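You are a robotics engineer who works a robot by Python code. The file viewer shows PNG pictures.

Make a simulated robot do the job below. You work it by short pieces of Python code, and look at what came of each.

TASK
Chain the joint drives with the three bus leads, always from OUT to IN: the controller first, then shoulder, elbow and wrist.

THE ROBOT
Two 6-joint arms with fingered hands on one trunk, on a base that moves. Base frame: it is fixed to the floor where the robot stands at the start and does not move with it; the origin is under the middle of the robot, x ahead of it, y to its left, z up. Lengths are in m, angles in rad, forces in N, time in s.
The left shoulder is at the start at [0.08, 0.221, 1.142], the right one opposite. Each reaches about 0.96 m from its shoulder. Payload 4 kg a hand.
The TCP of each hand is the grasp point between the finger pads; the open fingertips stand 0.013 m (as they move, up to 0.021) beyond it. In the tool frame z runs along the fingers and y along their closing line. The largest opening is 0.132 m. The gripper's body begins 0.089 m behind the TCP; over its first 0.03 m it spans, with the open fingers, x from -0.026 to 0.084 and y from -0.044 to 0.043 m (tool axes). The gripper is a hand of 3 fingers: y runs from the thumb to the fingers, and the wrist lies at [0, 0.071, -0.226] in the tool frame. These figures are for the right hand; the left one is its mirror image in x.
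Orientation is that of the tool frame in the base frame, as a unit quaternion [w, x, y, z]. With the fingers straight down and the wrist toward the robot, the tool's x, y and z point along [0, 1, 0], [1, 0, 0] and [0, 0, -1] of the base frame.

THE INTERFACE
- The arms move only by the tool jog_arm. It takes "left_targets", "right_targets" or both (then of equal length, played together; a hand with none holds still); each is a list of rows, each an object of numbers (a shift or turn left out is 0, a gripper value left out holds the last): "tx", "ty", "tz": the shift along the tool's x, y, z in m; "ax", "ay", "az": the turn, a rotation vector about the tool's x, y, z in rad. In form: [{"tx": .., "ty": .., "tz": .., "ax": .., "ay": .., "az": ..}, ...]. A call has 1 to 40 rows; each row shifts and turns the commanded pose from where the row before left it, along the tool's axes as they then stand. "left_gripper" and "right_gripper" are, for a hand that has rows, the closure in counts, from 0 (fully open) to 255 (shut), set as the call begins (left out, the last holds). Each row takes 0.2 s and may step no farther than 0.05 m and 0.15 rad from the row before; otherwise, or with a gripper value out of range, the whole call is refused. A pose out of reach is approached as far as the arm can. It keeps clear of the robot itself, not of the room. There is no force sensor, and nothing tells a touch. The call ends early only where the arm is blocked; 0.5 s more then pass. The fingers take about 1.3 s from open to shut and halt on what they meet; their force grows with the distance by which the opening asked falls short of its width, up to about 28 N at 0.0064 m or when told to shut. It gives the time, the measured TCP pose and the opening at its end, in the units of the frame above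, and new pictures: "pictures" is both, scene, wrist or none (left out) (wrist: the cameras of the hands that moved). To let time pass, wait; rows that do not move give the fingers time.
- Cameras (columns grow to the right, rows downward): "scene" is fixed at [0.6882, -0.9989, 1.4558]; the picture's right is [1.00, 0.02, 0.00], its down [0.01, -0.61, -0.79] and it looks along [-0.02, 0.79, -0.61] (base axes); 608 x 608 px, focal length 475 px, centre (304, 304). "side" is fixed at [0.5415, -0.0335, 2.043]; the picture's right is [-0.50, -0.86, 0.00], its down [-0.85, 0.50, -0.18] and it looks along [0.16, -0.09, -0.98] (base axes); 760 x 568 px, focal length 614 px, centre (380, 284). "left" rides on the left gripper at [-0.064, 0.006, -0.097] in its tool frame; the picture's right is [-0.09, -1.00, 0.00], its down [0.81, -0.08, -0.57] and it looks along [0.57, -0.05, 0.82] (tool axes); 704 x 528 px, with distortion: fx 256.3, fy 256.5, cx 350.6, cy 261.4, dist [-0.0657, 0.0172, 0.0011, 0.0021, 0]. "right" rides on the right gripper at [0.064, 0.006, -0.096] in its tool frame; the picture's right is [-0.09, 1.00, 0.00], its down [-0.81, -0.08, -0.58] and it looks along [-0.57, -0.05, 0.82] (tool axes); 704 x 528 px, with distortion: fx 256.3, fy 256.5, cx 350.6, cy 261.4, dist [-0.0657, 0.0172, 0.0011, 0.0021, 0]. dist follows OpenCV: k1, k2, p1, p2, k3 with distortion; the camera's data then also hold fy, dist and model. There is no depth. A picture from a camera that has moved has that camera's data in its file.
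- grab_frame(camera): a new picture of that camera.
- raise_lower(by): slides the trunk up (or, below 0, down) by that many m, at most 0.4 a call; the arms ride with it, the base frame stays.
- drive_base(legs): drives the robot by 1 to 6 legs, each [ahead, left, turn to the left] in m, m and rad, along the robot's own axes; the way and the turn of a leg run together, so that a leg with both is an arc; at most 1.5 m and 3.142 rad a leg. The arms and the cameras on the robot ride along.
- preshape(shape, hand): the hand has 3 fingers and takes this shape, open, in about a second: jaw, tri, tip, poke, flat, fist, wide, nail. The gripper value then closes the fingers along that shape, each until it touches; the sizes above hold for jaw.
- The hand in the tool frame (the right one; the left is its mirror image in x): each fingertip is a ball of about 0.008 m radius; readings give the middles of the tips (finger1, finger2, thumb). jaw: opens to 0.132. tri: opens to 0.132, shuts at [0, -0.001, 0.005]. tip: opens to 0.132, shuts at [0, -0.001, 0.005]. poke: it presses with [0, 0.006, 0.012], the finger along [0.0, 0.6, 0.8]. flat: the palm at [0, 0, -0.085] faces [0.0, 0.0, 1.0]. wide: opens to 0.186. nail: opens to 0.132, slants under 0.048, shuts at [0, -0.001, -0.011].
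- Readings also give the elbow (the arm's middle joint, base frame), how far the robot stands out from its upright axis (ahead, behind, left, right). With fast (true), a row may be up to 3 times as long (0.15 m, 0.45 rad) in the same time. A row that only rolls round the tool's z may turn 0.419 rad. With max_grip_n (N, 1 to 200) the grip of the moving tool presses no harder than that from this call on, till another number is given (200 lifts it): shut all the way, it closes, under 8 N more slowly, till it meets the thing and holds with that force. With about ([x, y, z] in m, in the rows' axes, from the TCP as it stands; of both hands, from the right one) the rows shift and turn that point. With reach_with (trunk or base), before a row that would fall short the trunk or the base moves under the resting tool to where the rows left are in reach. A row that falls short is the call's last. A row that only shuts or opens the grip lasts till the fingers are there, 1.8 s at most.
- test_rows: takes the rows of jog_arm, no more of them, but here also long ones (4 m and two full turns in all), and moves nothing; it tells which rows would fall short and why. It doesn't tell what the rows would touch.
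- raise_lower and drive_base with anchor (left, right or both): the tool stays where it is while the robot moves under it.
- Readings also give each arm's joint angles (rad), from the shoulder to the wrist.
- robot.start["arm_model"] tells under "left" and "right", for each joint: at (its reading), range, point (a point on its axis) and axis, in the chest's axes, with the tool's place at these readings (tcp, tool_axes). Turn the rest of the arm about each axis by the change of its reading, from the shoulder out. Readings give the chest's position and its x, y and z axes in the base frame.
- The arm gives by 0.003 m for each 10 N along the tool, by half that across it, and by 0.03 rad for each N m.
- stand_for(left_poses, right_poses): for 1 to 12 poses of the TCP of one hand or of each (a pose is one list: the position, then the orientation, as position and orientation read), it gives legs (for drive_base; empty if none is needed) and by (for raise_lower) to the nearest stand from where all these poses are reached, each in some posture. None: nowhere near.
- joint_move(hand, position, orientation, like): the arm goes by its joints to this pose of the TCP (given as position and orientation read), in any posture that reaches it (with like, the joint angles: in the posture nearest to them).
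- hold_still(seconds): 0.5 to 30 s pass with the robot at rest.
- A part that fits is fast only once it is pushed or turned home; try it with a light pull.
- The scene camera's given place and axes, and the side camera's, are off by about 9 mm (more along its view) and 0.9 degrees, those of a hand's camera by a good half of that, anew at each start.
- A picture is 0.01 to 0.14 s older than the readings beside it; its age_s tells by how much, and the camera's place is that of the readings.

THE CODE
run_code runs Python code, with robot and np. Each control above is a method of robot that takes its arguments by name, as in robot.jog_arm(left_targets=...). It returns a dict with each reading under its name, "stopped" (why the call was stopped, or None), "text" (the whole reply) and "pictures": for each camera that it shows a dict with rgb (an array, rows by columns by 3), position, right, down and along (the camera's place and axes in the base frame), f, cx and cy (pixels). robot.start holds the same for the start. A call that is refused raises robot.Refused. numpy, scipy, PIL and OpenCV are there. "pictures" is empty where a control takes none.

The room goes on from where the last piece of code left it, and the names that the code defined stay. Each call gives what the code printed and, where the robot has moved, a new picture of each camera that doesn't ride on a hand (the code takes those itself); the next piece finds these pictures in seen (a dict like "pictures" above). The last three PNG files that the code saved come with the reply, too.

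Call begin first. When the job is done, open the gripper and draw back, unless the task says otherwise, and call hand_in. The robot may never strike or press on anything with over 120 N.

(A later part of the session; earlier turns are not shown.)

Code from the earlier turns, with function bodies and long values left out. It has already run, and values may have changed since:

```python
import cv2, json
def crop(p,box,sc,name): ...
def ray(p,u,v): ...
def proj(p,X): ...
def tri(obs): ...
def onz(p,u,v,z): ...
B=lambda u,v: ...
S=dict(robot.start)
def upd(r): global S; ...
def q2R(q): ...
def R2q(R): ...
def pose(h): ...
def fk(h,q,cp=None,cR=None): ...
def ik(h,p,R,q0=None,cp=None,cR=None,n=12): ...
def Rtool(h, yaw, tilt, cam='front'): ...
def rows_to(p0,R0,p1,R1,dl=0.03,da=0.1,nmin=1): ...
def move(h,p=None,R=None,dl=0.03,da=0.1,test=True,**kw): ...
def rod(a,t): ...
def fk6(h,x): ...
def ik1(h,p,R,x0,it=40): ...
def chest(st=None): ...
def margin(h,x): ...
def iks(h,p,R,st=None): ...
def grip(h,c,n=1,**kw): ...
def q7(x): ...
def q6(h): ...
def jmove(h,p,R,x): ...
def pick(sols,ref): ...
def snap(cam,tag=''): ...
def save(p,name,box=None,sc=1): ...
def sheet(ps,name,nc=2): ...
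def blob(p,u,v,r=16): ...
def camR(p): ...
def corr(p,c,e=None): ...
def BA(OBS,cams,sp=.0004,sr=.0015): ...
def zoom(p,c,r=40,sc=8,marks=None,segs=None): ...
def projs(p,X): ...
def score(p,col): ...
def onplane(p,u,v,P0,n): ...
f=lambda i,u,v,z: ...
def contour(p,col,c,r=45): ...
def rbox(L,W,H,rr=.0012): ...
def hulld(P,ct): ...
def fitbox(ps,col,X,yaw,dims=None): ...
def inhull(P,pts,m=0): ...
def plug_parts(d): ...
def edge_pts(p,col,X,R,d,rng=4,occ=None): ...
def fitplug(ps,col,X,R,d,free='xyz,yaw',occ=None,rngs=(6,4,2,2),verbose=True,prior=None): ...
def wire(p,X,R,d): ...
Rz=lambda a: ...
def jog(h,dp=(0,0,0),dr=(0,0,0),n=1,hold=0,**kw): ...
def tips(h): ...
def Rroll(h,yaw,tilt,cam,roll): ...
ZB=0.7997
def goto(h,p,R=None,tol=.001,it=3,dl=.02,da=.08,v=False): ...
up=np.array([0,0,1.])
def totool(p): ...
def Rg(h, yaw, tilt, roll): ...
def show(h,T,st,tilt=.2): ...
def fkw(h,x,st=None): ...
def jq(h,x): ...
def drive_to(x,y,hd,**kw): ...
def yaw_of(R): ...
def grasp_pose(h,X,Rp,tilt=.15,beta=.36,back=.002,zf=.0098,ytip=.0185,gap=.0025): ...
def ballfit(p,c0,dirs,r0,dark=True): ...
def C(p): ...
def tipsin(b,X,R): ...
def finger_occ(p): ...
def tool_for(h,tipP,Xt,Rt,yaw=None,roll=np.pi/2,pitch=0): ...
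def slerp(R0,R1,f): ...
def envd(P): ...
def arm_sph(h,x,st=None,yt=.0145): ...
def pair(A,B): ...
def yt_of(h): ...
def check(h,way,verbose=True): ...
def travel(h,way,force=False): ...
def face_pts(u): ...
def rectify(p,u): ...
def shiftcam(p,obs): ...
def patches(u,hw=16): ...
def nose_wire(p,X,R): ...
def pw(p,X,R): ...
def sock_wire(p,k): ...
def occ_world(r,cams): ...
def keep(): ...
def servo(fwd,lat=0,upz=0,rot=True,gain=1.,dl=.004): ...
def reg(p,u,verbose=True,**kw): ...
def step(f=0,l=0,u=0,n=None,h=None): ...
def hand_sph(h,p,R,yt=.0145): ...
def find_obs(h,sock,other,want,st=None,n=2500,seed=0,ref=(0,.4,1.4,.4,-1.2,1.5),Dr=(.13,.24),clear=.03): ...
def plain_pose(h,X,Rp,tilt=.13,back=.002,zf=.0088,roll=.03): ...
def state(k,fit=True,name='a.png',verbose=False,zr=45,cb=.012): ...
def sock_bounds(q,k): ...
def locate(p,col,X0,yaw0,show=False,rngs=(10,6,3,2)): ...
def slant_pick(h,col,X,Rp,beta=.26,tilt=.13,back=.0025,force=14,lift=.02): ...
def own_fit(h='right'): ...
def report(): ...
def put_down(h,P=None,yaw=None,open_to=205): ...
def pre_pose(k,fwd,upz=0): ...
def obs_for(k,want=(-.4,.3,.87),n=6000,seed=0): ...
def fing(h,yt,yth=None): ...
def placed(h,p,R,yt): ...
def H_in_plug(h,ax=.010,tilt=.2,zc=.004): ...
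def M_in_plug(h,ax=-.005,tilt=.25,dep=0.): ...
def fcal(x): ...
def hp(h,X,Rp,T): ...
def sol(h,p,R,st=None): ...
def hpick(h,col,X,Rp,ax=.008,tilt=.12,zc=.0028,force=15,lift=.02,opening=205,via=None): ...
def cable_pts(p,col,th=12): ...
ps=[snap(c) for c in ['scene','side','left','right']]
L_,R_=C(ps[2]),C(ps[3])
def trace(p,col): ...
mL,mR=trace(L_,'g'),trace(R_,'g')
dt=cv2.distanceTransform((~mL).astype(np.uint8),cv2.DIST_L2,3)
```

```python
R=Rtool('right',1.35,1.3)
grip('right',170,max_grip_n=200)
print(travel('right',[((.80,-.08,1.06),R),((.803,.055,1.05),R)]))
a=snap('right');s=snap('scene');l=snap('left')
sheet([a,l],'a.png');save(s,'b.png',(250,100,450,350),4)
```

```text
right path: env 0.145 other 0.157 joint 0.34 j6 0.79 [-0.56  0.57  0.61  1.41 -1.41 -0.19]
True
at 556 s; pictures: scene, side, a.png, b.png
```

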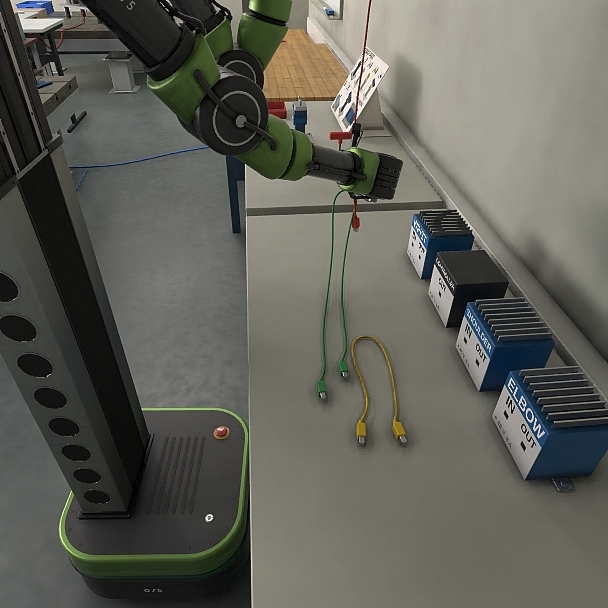

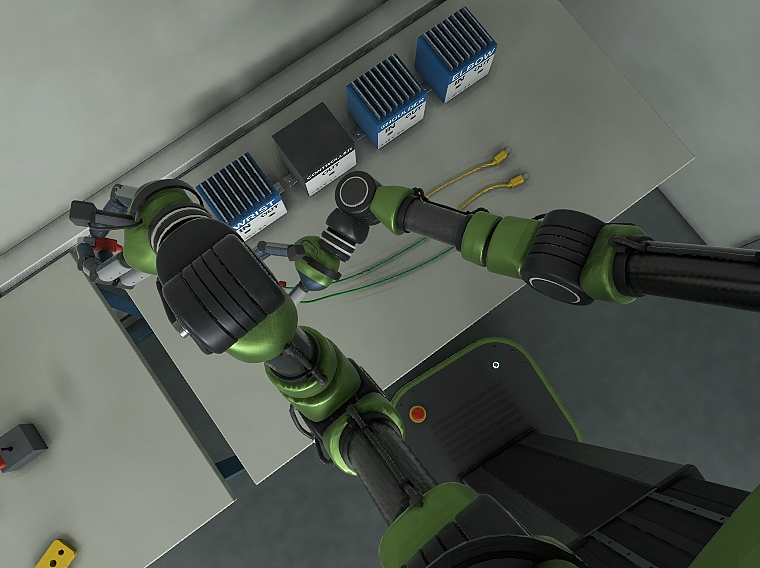

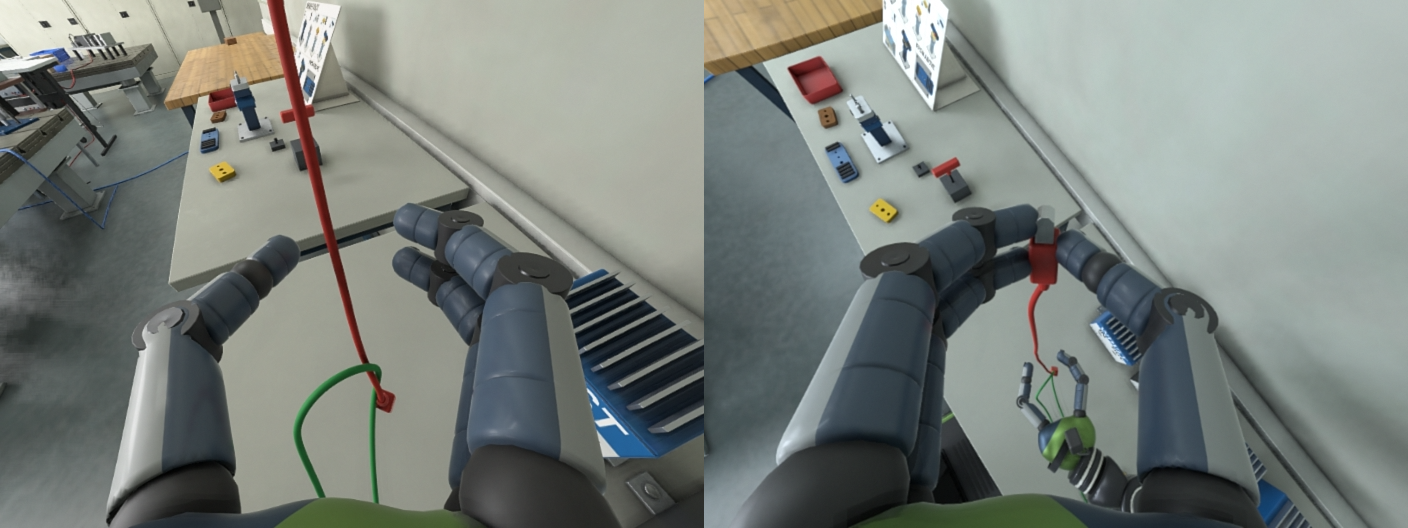

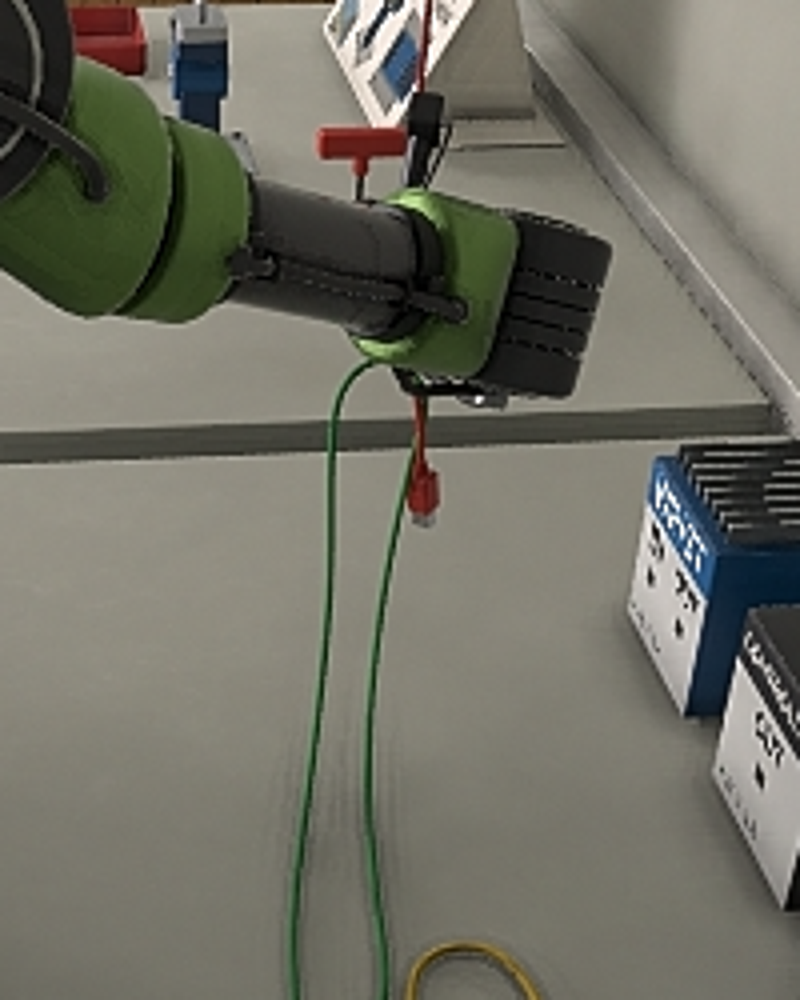

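```python
grip('right',225)
goto('right',(.812,.045,1.03),R,it=1)
a0=snap('right')
goto('right',(.812,.042,.965),R,it=1,dl=.01)
a=snap('right');l=snap('left')
sheet([a0,a],'a.png');sheet([zoom(l,(350,385),60,6)],'b.png',1);print(S['left_grip_width'])
```

```text
SHORT t: 559.2
left_position: [0.8296, 0.1414, 1.4186]
left_orientation: [0.382, -0.43, 0.791, 0.207]
left_grip_width: 0.0108
left_shape: jaw
left_fingertips: [[-0.012, 0.0115, 0.004], [0.0124, 0.013, 0.0039], [-0.0006, -0.0108, 0.0034]]
left_joint angles: [0.161, 0.394, 0.0, 2.477, 0.01, -1.794, 2.042]
left_elbow: [0.541, 0.0063, 1.2379]
right_position: [0.8112, 0.044, 1.0252]
right_orientation: [-0.379, 0.62, 0.496, 0.475]
right_grip_width: 0.0163
right_shape: jaw
right_fingertips: [[0.0115, 0.0152, 0.0048], [-0.0115, 0.0153, 0.0049], [0.0002, -0.0169, 0.0042]]
right_joint angles: [-0.538, 0.73, 0.0, 0.215, 1.447, -1.396, -0.44]
right_elbow: [0.6137, -0.3208, 1.3193]
right hand out of reach, approached as far as the arm can: row 1 (row 1: the arm is stretched; short by 0.006 m and 0.0 rad)
right joints allow a turn about the tool's z of: [0.0, 0.0]
trunk travel left (down, up): [-0.825, 0.015]
robot x, y, heading: [0.2939, -0.2538, 0.024]
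stands out: [0.605, 0.29, 0.408, 0.317]
chest position: [0.2973, -0.2494, 1.573]
chest axes: [[0.9996, 0.0267, -0.0028], [-0.0267, 0.9996, -0.0011], [0.0027, 0.0011, 1.0]]
0.0108
at 559 s; pictures: scene, side, a.png, b.png
```

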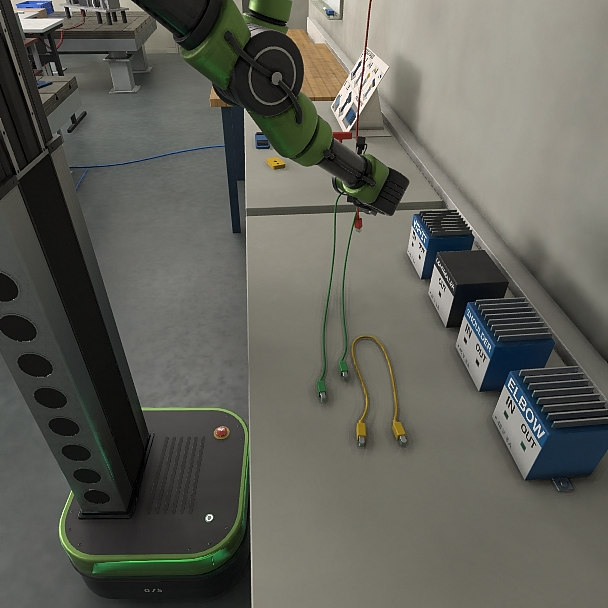

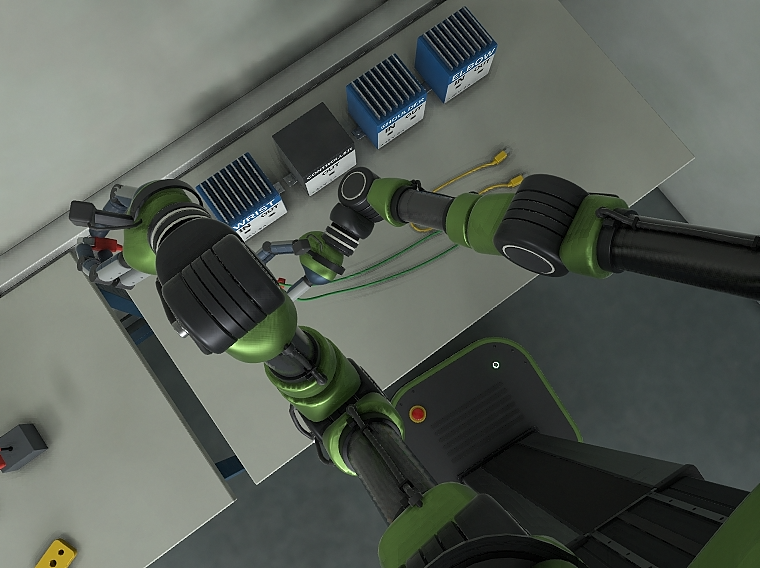

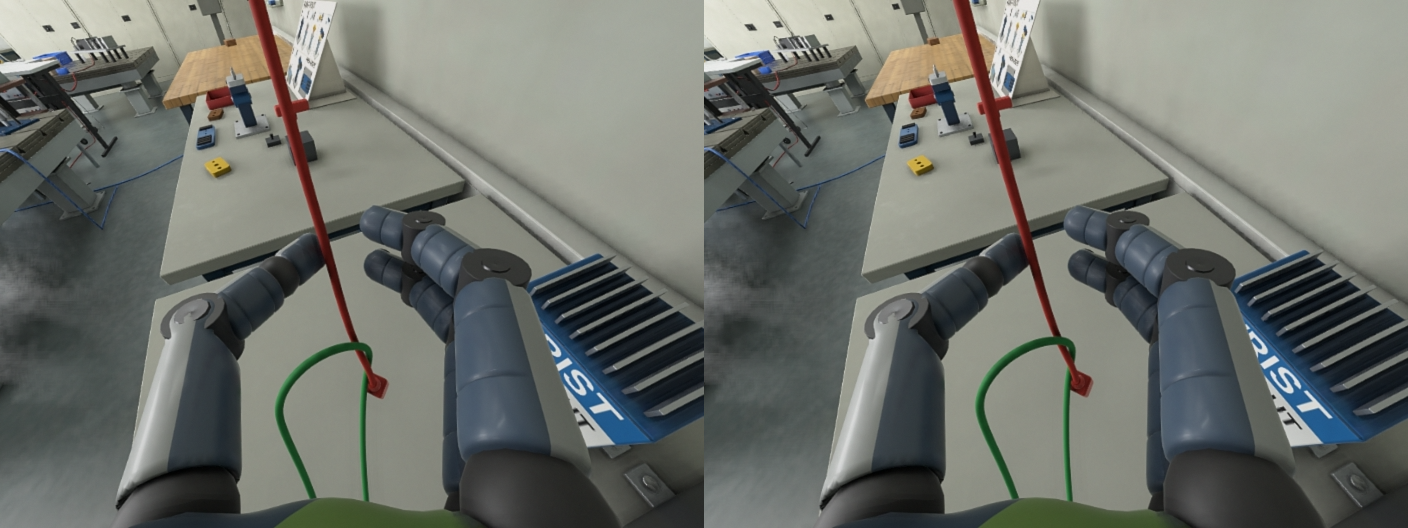

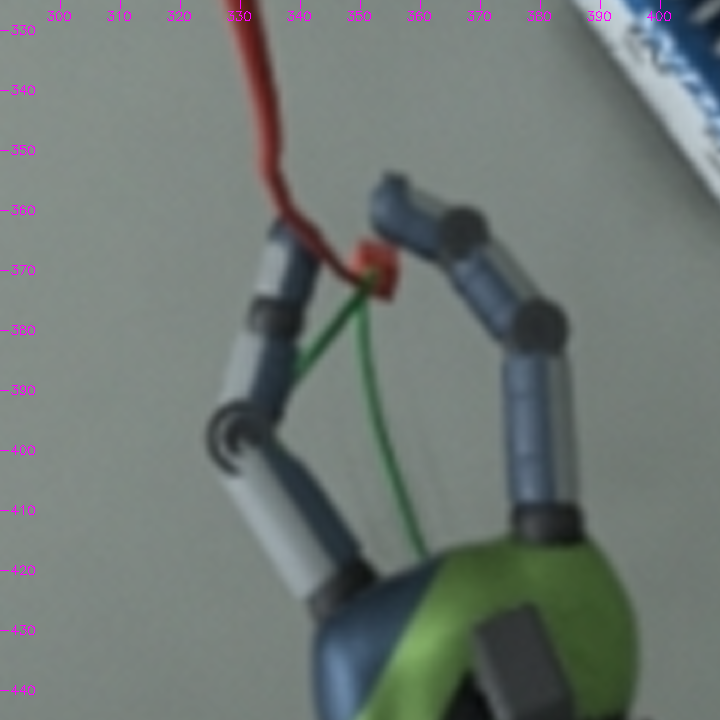

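```python
r=upd(robot.raise_lower(by=-.13,anchor='both'));print(r['stopped'],pose('left')[0],pose('right')[0],S['chest position'],q6('left'),q6('right'))
goto('right',(.822,.058,1.02),R,it=1,dl=.01)
a0=snap('right')
goto('right',(.822,.055,.965),R,it=1,dl=.01)
a=snap('right');l=snap('left')
sheet([a0,a],'a.png');sheet([zoom(l,(350,385),60,6)],'b.png',1);print(S['left_grip_width'])
```

```text
None [0.83   0.1416 1.4187] [0.8119 0.0453 1.0261] [0.2977, -0.2493, 1.5673] [ 0.161  0.41   2.477  0.01  -1.81   2.042] [-0.538  0.826  0.024  1.464 -1.386 -0.536]
SHORT t: 561.0
left_position: [0.8298, 0.1415, 1.4187]
left_orientation: [0.382, -0.43, 0.791, 0.207]
left_grip_width: 0.0108
left_shape: jaw
left_fingertips: [[-0.012, 0.0115, 0.004], [0.0124, 0.013, 0.0039], [-0.0006, -0.0108, 0.0034]]
left_joint angles: [0.161, 0.41, 0.0, 2.477, 0.012, -1.81, 2.042]
left_elbow: [0.5495, 0.0038, 1.2357]
right_position: [0.8132, 0.0468, 1.0254]
right_orientation: [-0.379, 0.62, 0.497, 0.475]
right_grip_width: 0.0163
right_shape: jaw
right_fingertips: [[0.0115, 0.0152, 0.0048], [-0.0115, 0.0153, 0.0049], [0.0002, -0.0169, 0.0042]]
right_joint angles: [-0.541, 0.761, 0.0, 0.162, 1.45, -1.391, -0.459]
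right_elbow: [0.6201, -0.3157, 1.3227]
right hand out of reach, approached as far as the arm can: row 1 (row 1: the arm is stretched; short by 0.006 m and 0.0 rad)
right joints allow a turn about the tool's z of: [0.0, 0.0]
trunk travel left (down, up): [-0.82, 0.02]
robot x, y, heading: [0.2939, -0.2538, 0.024]
stands out: [0.608, 0.29, 0.408, 0.318]
chest position: [0.2973, -0.2495, 1.5673]
chest axes: [[0.9996, 0.0267, -0.0028], [-0.0267, 0.9996, -0.001], [0.0027, 0.0011, 1.0]]
SHORT t: 561.8
left_position: [0.8298, 0.1414, 1.4186]
left_orientation: [0.382, -0.43, 0.791, 0.207]
left_grip_width: 0.0105
left_shape: jaw
left_fingertips: [[-0.012, 0.0115, 0.004], [0.0124, 0.013, 0.0039], [-0.0006, -0.0108, 0.0034]]
left_joint angles: [0.161, 0.414, 0.0, 2.477, 0.012, -1.813, 2.042]
left_elbow: [0.5509, 0.0052, 1.237]
right_position: [0.813, 0.0469, 1.0244]
right_orientation: [-0.379, 0.62, 0.497, 0.475]
right_grip_width: 0.0163
right_shape: jaw
right_fingertips: [[0.0115, 0.0152, 0.0048], [-0.0115, 0.0153, 0.0049], [0.0002, -0.0169, 0.0042]]
right_joint angles: [-0.539, 0.742, 0.0, 0.202, 1.447, -1.395, -0.438]
right_elbow: [0.6143, -0.3206, 1.3184]
right hand out of reach, approached as far as the arm can: row 1 (row 1: the arm is stretched; short by 0.007 m and 0.0 rad)
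right joints allow a turn about the tool's z of: [0.0, -2.793]
trunk travel left (down, up): [-0.82, 0.02]
robot x, y, heading: [0.2939, -0.2538, 0.024]
stands out: [0.608, 0.29, 0.408, 0.317]
chest position: [0.2973, -0.2493, 1.567]
chest axes: [[0.9996, 0.0267, -0.0028], [-0.0267, 0.9996, -0.001], [0.0028, 0.0011, 1.0]]
0.0105
at 562 s; pictures: scene, side, a.png, b.png
```

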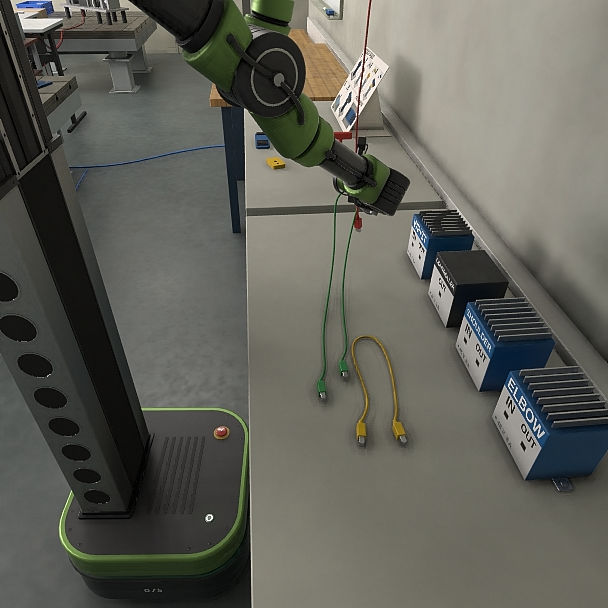

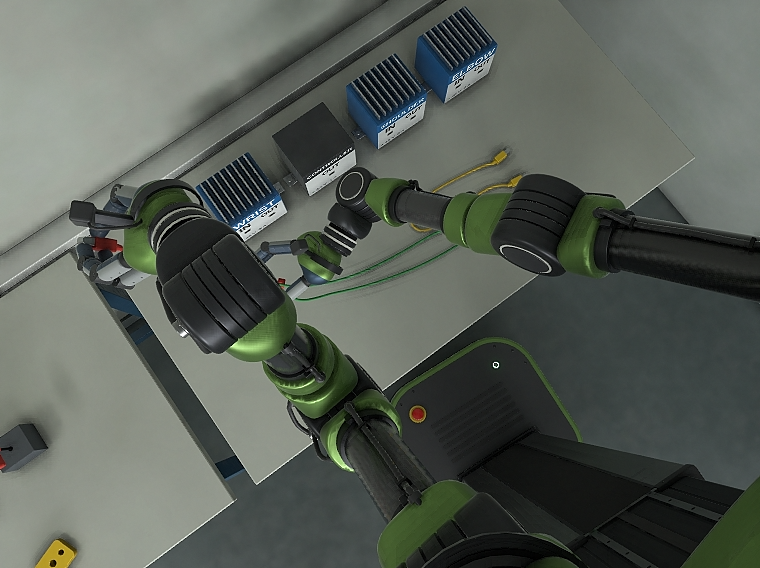

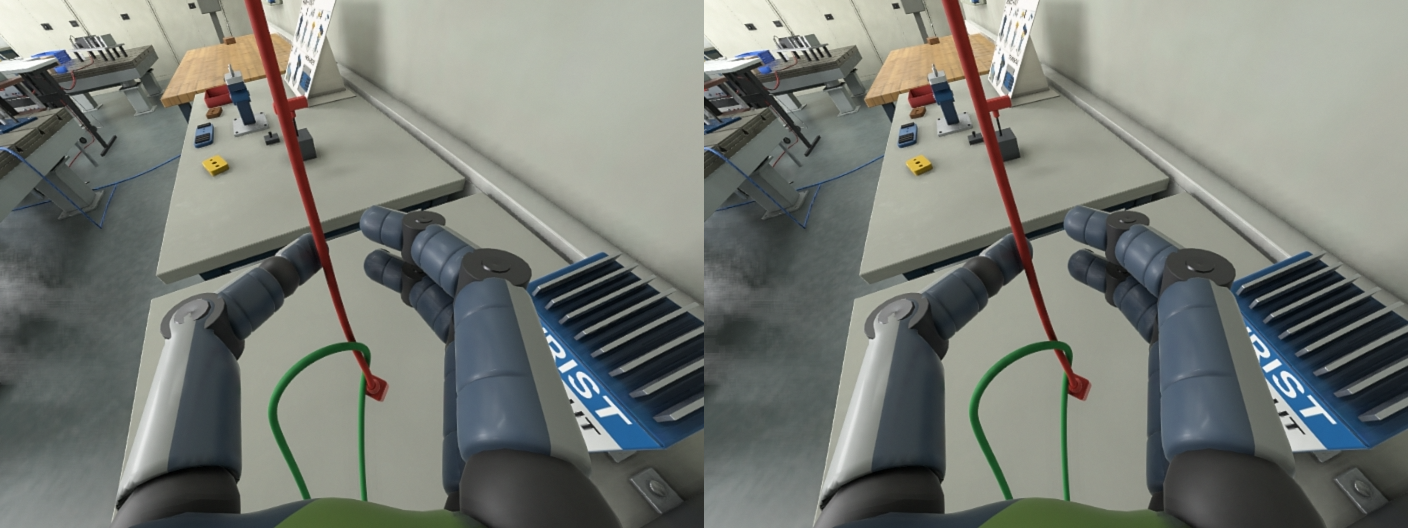

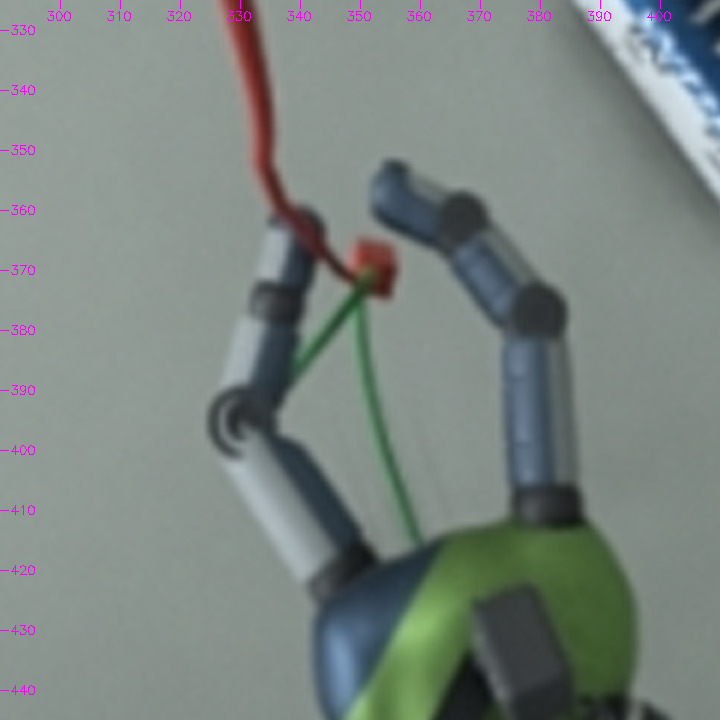

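```python
r=upd(robot.raise_lower(by=-.06,anchor='left'));print(r['stopped'],pose('left')[0],pose('right')[0],S['chest position'],q6('left'),q6('right'))
a=snap('right');l=snap('left')
sheet([a],'a.png',1);sheet([zoom(l,(350,385),60,6)],'b.png',1);print(S['left_grip_width'])
```

```text
None [0.8303 0.1415 1.4189] [0.8137 0.0471 0.9648] [0.2987, -0.2496, 1.5084] [ 0.161  0.611  2.463  0.012 -1.995  2.044] [-0.539  0.738  0.211  1.447 -1.395 -0.435]
0.0105
at 564 s; pictures: scene, side, a.png, b.png
```

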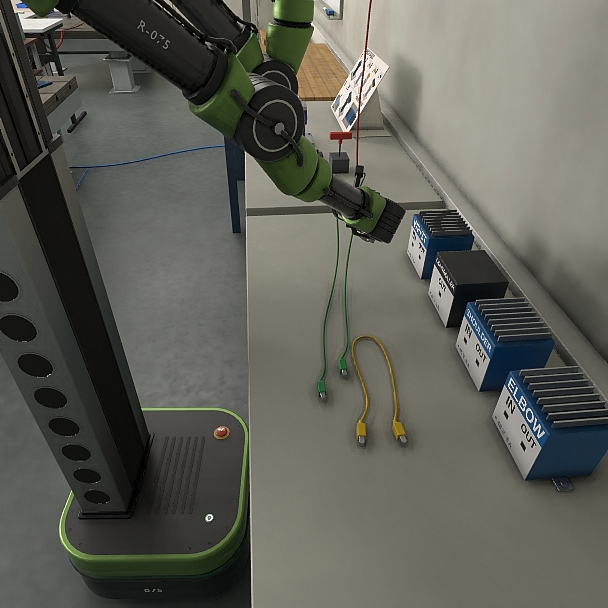

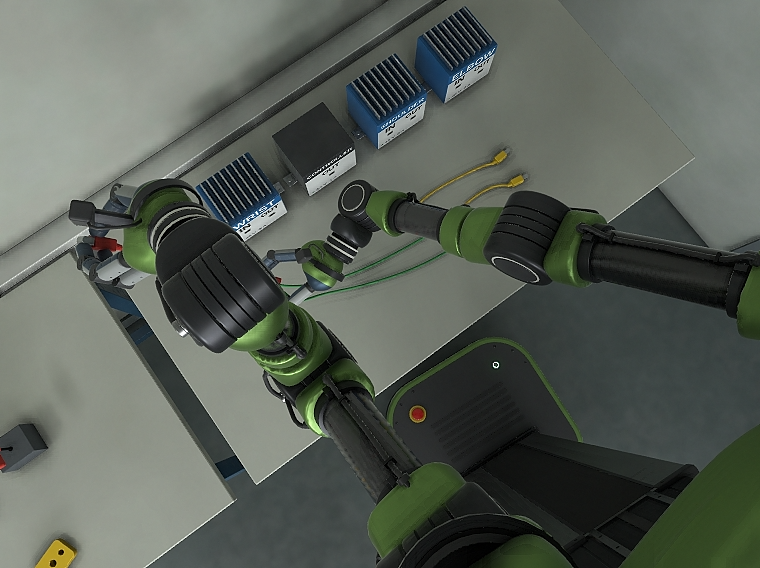

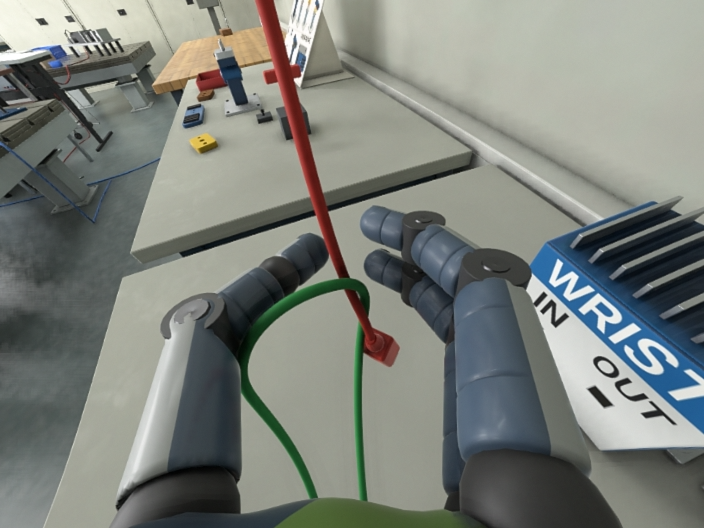

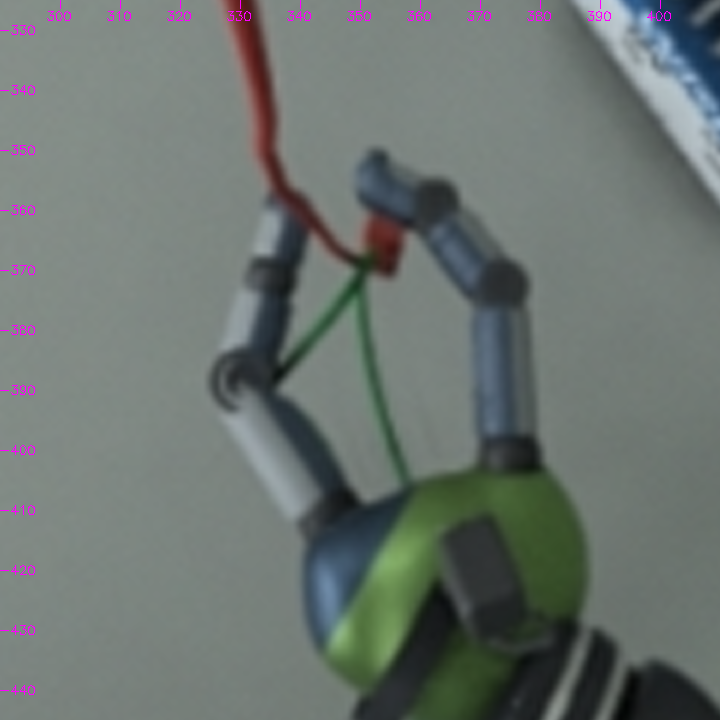

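```python
grip('right',185)
for P in[(.812,.045,1.045),(.792,-.015,1.045),(.750,-.005,1.045),(.745,.022,1.035)]: goto('right',P,R,it=1)
grip('right',225)
a=snap('right');l=snap('left')
sheet([a],'a.png',1);sheet([zoom(l,(350,385),60,6)],'b.png',1);print(S['left_grip_width'])
```

```text
0.01
at 571 s; pictures: scene, side, a.png, b.png
```

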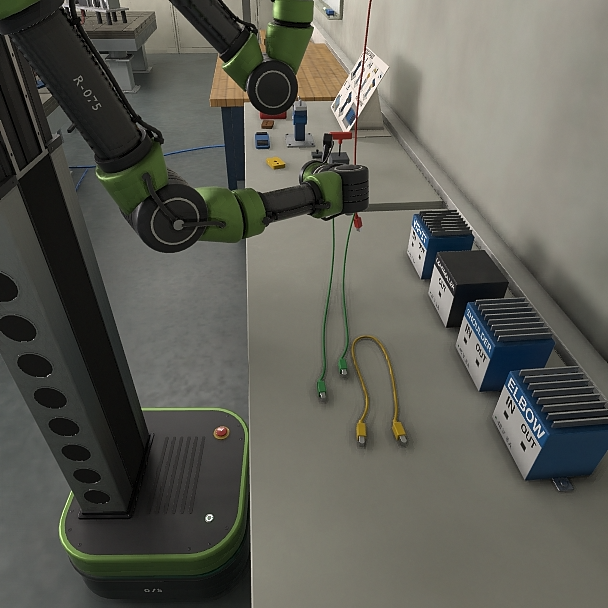

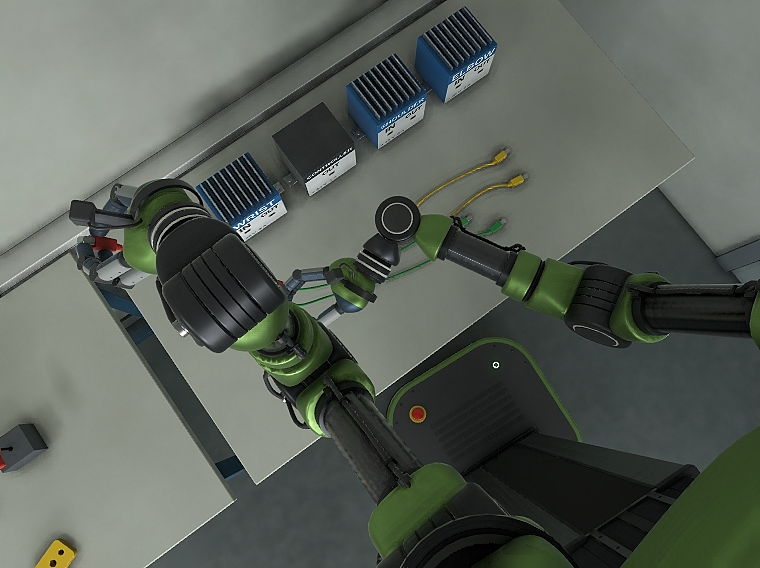

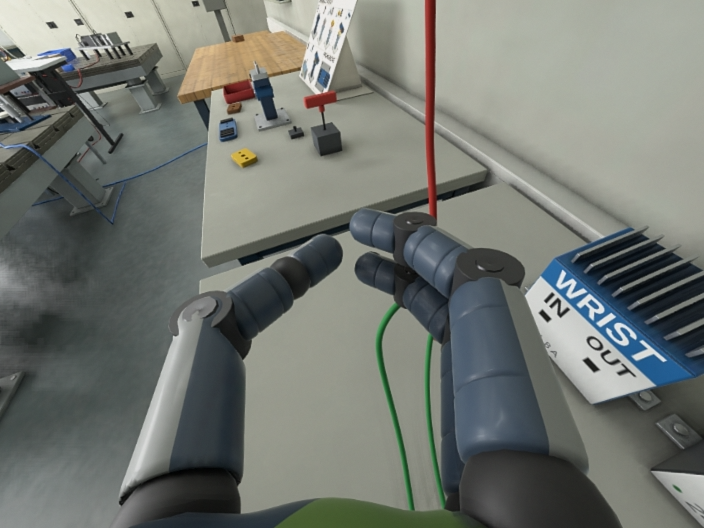

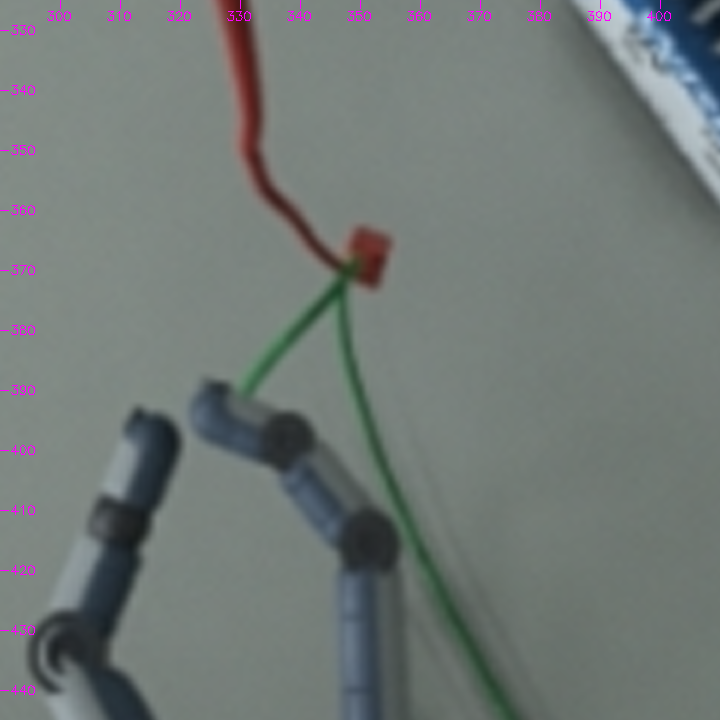

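```python
goto('right',(.759,.026,1.03),R,it=1)
goto('right',(.759,.026,.975),R,it=1,dl=.01)
a=snap('right');l=snap('left')
goto('right',(.759,.026,.925),R,it=1,dl=.01)
a2=snap('right');l2=snap('left')
sheet([a,a2],'a.png',2);sheet([zoom(l,(350,385),60,6),zoom(l2,(350,385),60,6)],'b.png',2);print(S['left_grip_width'])
```

```text
0.01
at 576 s; pictures: scene, side, a.png, b.png
```

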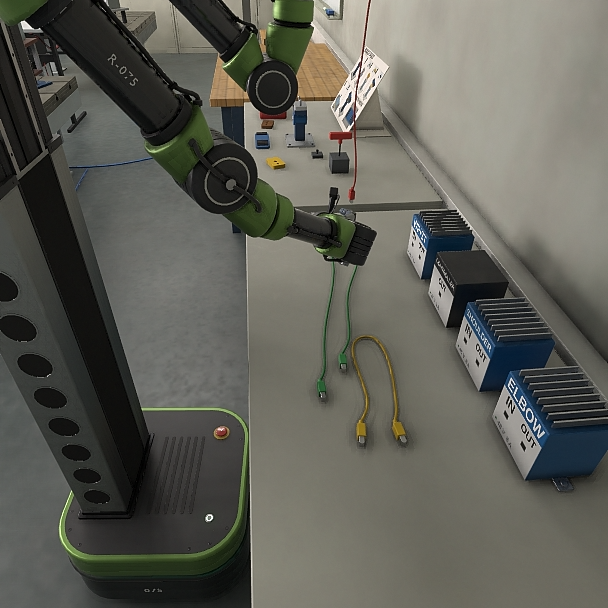

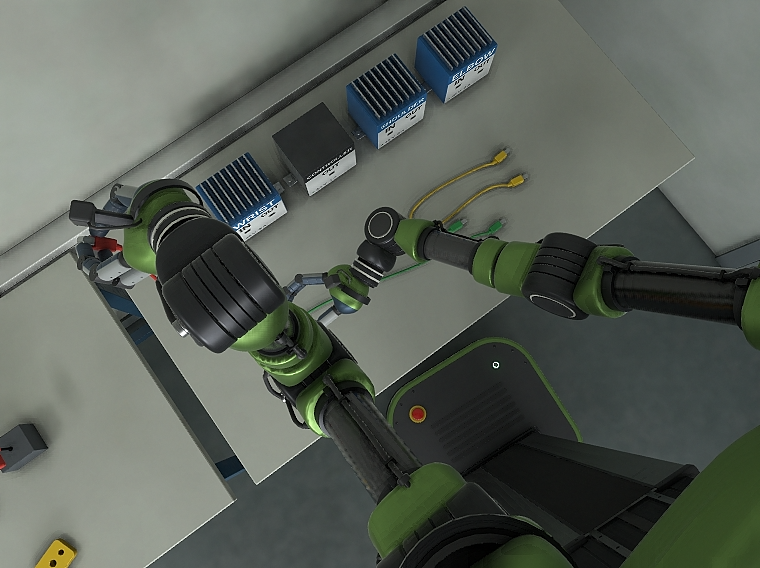

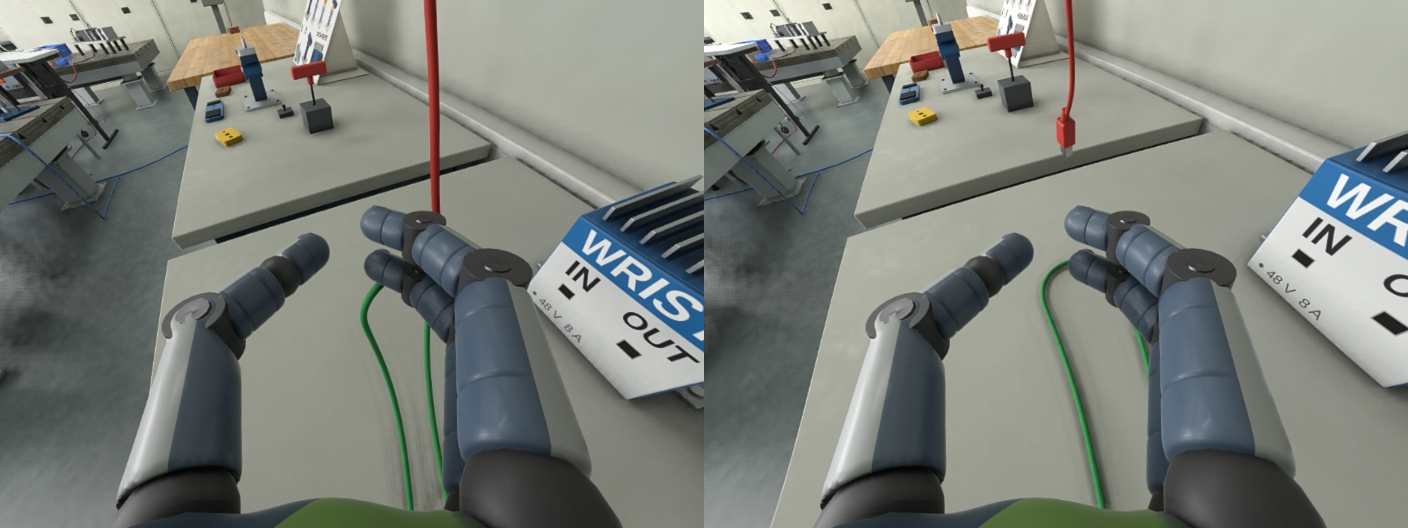

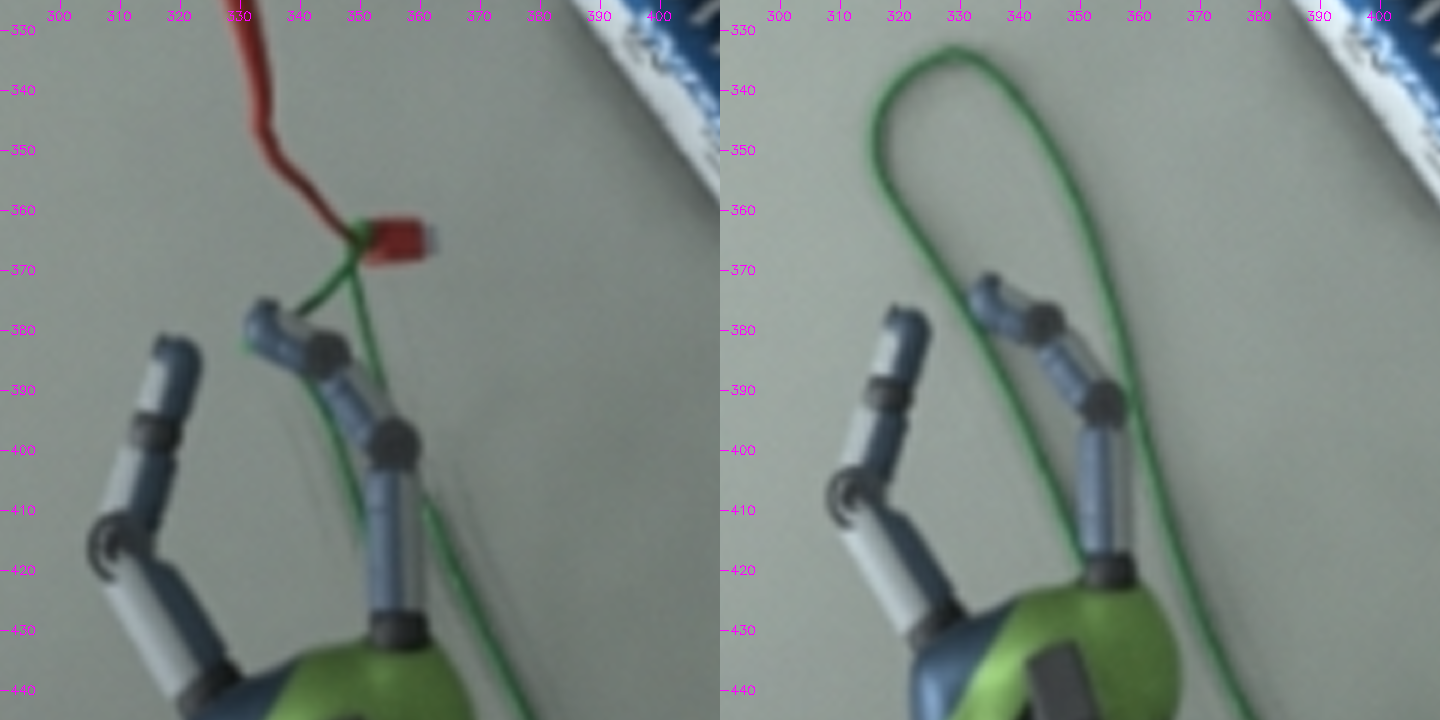

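```python
goto('right',(.76,-.03,.97),R,it=1)
print({h:[j['range'] for j in robot.start['arm_model'][h]['joints']] if 'joints' in robot.start['arm_model'][h] else robot.start['arm_model'][h].keys() for h in['right']})
TM_R=M_in_plug('right',-.0055,.25)
def Rhang(az):
    x=-up;y=np.array([np.cos(az),np.sin(az),0]);return np.c_[x,y,np.cross(x,y)]
for P in[(.80,.12,.93),(.83,-.03,.93),(.83,-.15,.95)]:
  for az in np.arange(0,3.2,.3):
    p_,R_=hp('right',np.array(P),Rhang(az),TM_R);ss=iks('right',p_,R_)
    print(P,round(az,1),[(x.round(2).tolist(),round(margin('right',x),2),round((lambda A:(envd(A[0])-A[1]).min())(arm_sph('right',x)),3)) for x in ss])
```

```text
{'right': dict_keys(['at', 'range', 'point', 'axis', 'slides', 'tcp', 'tool_axes'])}
(0.8, 0.12, 0.93) 0.0 []
(0.8, 0.12, 0.93) 0.3 []
(0.8, 0.12, 0.93) 0.6 []
(0.8, 0.12, 0.93) 0.9 []
(0.8, 0.12, 0.93) 1.2 [([-0.95, 0.51, 0.54, -2.1, -0.57, 0.54], np.float64(0.5), np.float64(0.065)), ([-0.95, 0.51, 0.54, 1.04, 0.57, -2.6], np.float64(0.4), np.float64(0.065))]
(0.8, 0.12, 0.93) 1.5 [([-0.81, 0.58, 0.39, 0.13, 0.4, -1.84], np.float64(0.36), np.float64(0.065))]
(0.8, 0.12, 0.93) 1.8 []
(0.8, 0.12, 0.93) 2.1 []
(0.8, 0.12, 0.93) 2.4 []
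(0.8, 0.12, 0.93) 2.7 []
(0.8, 0.12, 0.93) 3.0 []
(0.83, -0.03, 0.93) 0.0 []
(0.83, -0.03, 0.93) 0.3 [([-1.09, 0.51, 0.53, -1.43, -1.44, 0.35], np.float64(0.5), np.float64(0.065)), ([-1.09, 0.51, 0.53, 1.71, 1.44, -2.79], np.float64(0.21), np.float64(0.065))]
(0.83, -0.03, 0.93) 0.6 [([-1.0, 0.26, 0.93, -1.54, -1.1, 0.17], np.float64(0.87), np.float64(0.065)), ([-1.0, 0.26, 0.93, 1.6, 1.1, -2.98], np.float64(0.03), np.float64(0.065))]
(0.83, -0.03, 0.93) 0.9 [([-0.85, 0.15, 1.09, -1.68, -0.68, 0.14], np.float64(1.02), np.float64(0.065))]
(0.83, -0.03, 0.93) 1.2 [([-0.68, 0.14, 1.1, -2.14, -0.25, 0.46], np.float64(0.72), np.float64(0.065))]
(0.83, -0.03, 0.93) 1.5 [([-0.52, 0.23, 0.98, -0.96, 0.29, -0.84], np.float64(0.94), np.float64(0.065)), ([-0.52, 0.23, 0.98, 2.18, -0.29, 2.3], np.float64(0.68), np.float64(0.065))]
(0.83, -0.03, 0.93) 1.8 [([-0.42, 0.44, 0.65, -1.25, 0.67, -0.7], np.float64(0.62), np.float64(0.065)), ([-0.42, 0.44, 0.65, 1.89, -0.67, 2.44], np.float64(0.56), np.float64(0.065))]
(0.83, -0.03, 0.93) 2.1 []
(0.83, -0.03, 0.93) 2.4 []
(0.83, -0.03, 0.93) 2.7 []
(0.83, -0.03, 0.93) 3.0 []
(0.83, -0.15, 0.95) 0.0 [([-1.01, 0.28, 0.97, -1.33, -1.68, 0.19], np.float64(0.33), np.float64(0.085)), ([-1.01, 0.28, 0.97, 1.81, 1.68, -2.95], np.float64(0.05), np.float64(0.085))]
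(0.83, -0.15, 0.95) 0.3 [([-0.95, 0.08, 1.24, -1.43, -1.35, 0.06], np.float64(0.66), np.float64(0.085))]
(0.83, -0.15, 0.95) 0.6 [([-0.81, -0.06, 1.39, -1.51, -0.93, -0.01], np.float64(1.06), np.float64(0.085))]
(0.83, -0.15, 0.95) 0.9 [([-0.61, -0.11, 1.44, -1.63, -0.44, -0.01], np.float64(1.04), np.float64(0.085))]
(0.83, -0.15, 0.95) 1.2 [([-0.4, -0.07, 1.4, -0.93, 0.08, -0.82], np.float64(1.08), np.float64(0.085)), ([-0.4, -0.07, 1.4, 2.24, -0.08, 2.3], np.float64(0.63), np.float64(0.085))]
(0.83, -0.15, 0.95) 1.5 [([-0.25, 0.05, 1.27, -1.51, 0.5, -0.34], np.float64(1.2), np.float64(0.085)), ([-0.25, 0.05, 1.27, 1.63, -0.5, 2.8], np.float64(0.2), np.float64(0.085))]
(0.83, -0.15, 0.95) 1.8 [([-0.17, 0.24, 1.02, -1.56, 0.87, -0.4], np.float64(0.99), np.float64(0.085)), ([-0.17, 0.24, 1.02, 1.58, -0.87, 2.74], np.float64(0.26), np.float64(0.085))]
(0.83, -0.15, 0.95) 2.1 [([-0.15, 0.54, 0.55, -1.58, 1.16, -0.61], np.float64(0.51), np.float64(0.076)), ([-0.15, 0.54, 0.55, 1.56, -1.16, 2.53], np.float64(0.47), np.float64(0.076))]
(0.83, -0.15, 0.95) 2.4 []
(0.83, -0.15, 0.95) 2.7 []
(0.83, -0.15, 0.95) 3.0 []
at 579 s; pictures: scene, side
```

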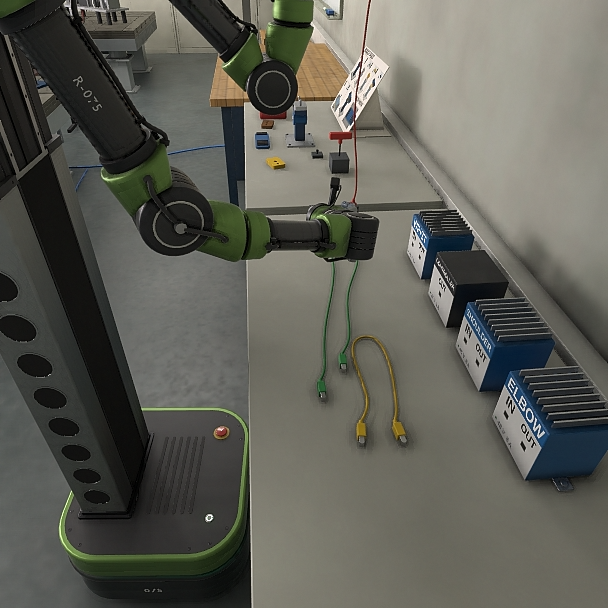

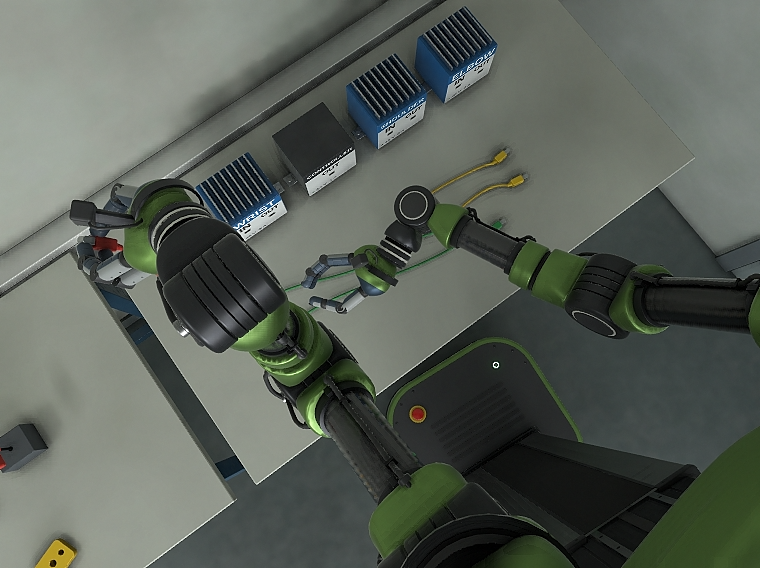

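```python
goto('right',(.745,.075,.93),Rtool('right',1.2,1.35),it=1)
robot.hold_still(seconds=1.0)
v1=C(snap('right'))
goto('right',(.80,.06,.93),Rtool('right',1.6,1.35),it=1)
v2=C(snap('right'))
sheet([v1,v2],'a.png')
def redblob(p,col='r'):
    m=(score(p,col)>25).astype(np.uint8);dt=cv2.distanceTransform(m,cv2.DIST_L2,3);return dt
for v in(v1,v2):
    dt=redblob(v);dt[:,:250]=0;dt[:110]=0;print(np.unravel_index(dt.argmax(),dt.shape)[::-1],dt.max())
```

```text
SHORT t: 583.7
left_position: [0.8288, 0.1399, 1.4199]
left_orientation: [0.382, -0.431, 0.791, 0.207]
left_grip_width: 0.0096
left_shape: jaw
left_fingertips: [[-0.012, 0.0115, 0.004], [0.0123, 0.0127, 0.0048], [0.0, -0.0119, 0.0051]]
left_joint angles: [0.161, 0.611, 0.0, 2.463, 0.01, -1.995, 2.044]
left_elbow: [0.6104, 0.0155, 1.2257]
right_position: [0.7582, 0.0715, 0.9307]
right_orientation: [-0.374, 0.624, 0.468, 0.501]
right_grip_width: 0.016
right_shape: jaw
right_fingertips: [[0.0125, 0.0151, 0.005], [-0.0118, 0.0157, 0.0046], [0.0001, -0.0171, 0.0038]]
right_joint angles: [-0.653, 0.632, 0.0, 0.25, 1.6, -1.267, -0.532]
right_elbow: [0.5736, -0.3121, 1.2297]
right hand out of reach, approached as far as the arm can: row 2 (row 2: the arm is stretched; short by 0.005 m and 0.035 rad)
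right joints allow a turn about the tool's z of: [0.0, -2.618]
trunk travel left (down, up): [-0.76, 0.08]
robot x, y, heading: [0.2939, -0.2538, 0.024]
stands out: [0.582, 0.29, 0.408, 0.32]
chest position: [0.2976, -0.2504, 1.5084]
chest axes: [[0.9996, 0.0267, -0.0025], [-0.0267, 0.9996, -0.0011], [0.0025, 0.0012, 1.0]]
(np.int64(408), np.int64(202)) 10.5401
(np.int64(401), np.int64(203)) 8.3422
at 584 s; pictures: scene, side, a.png
```

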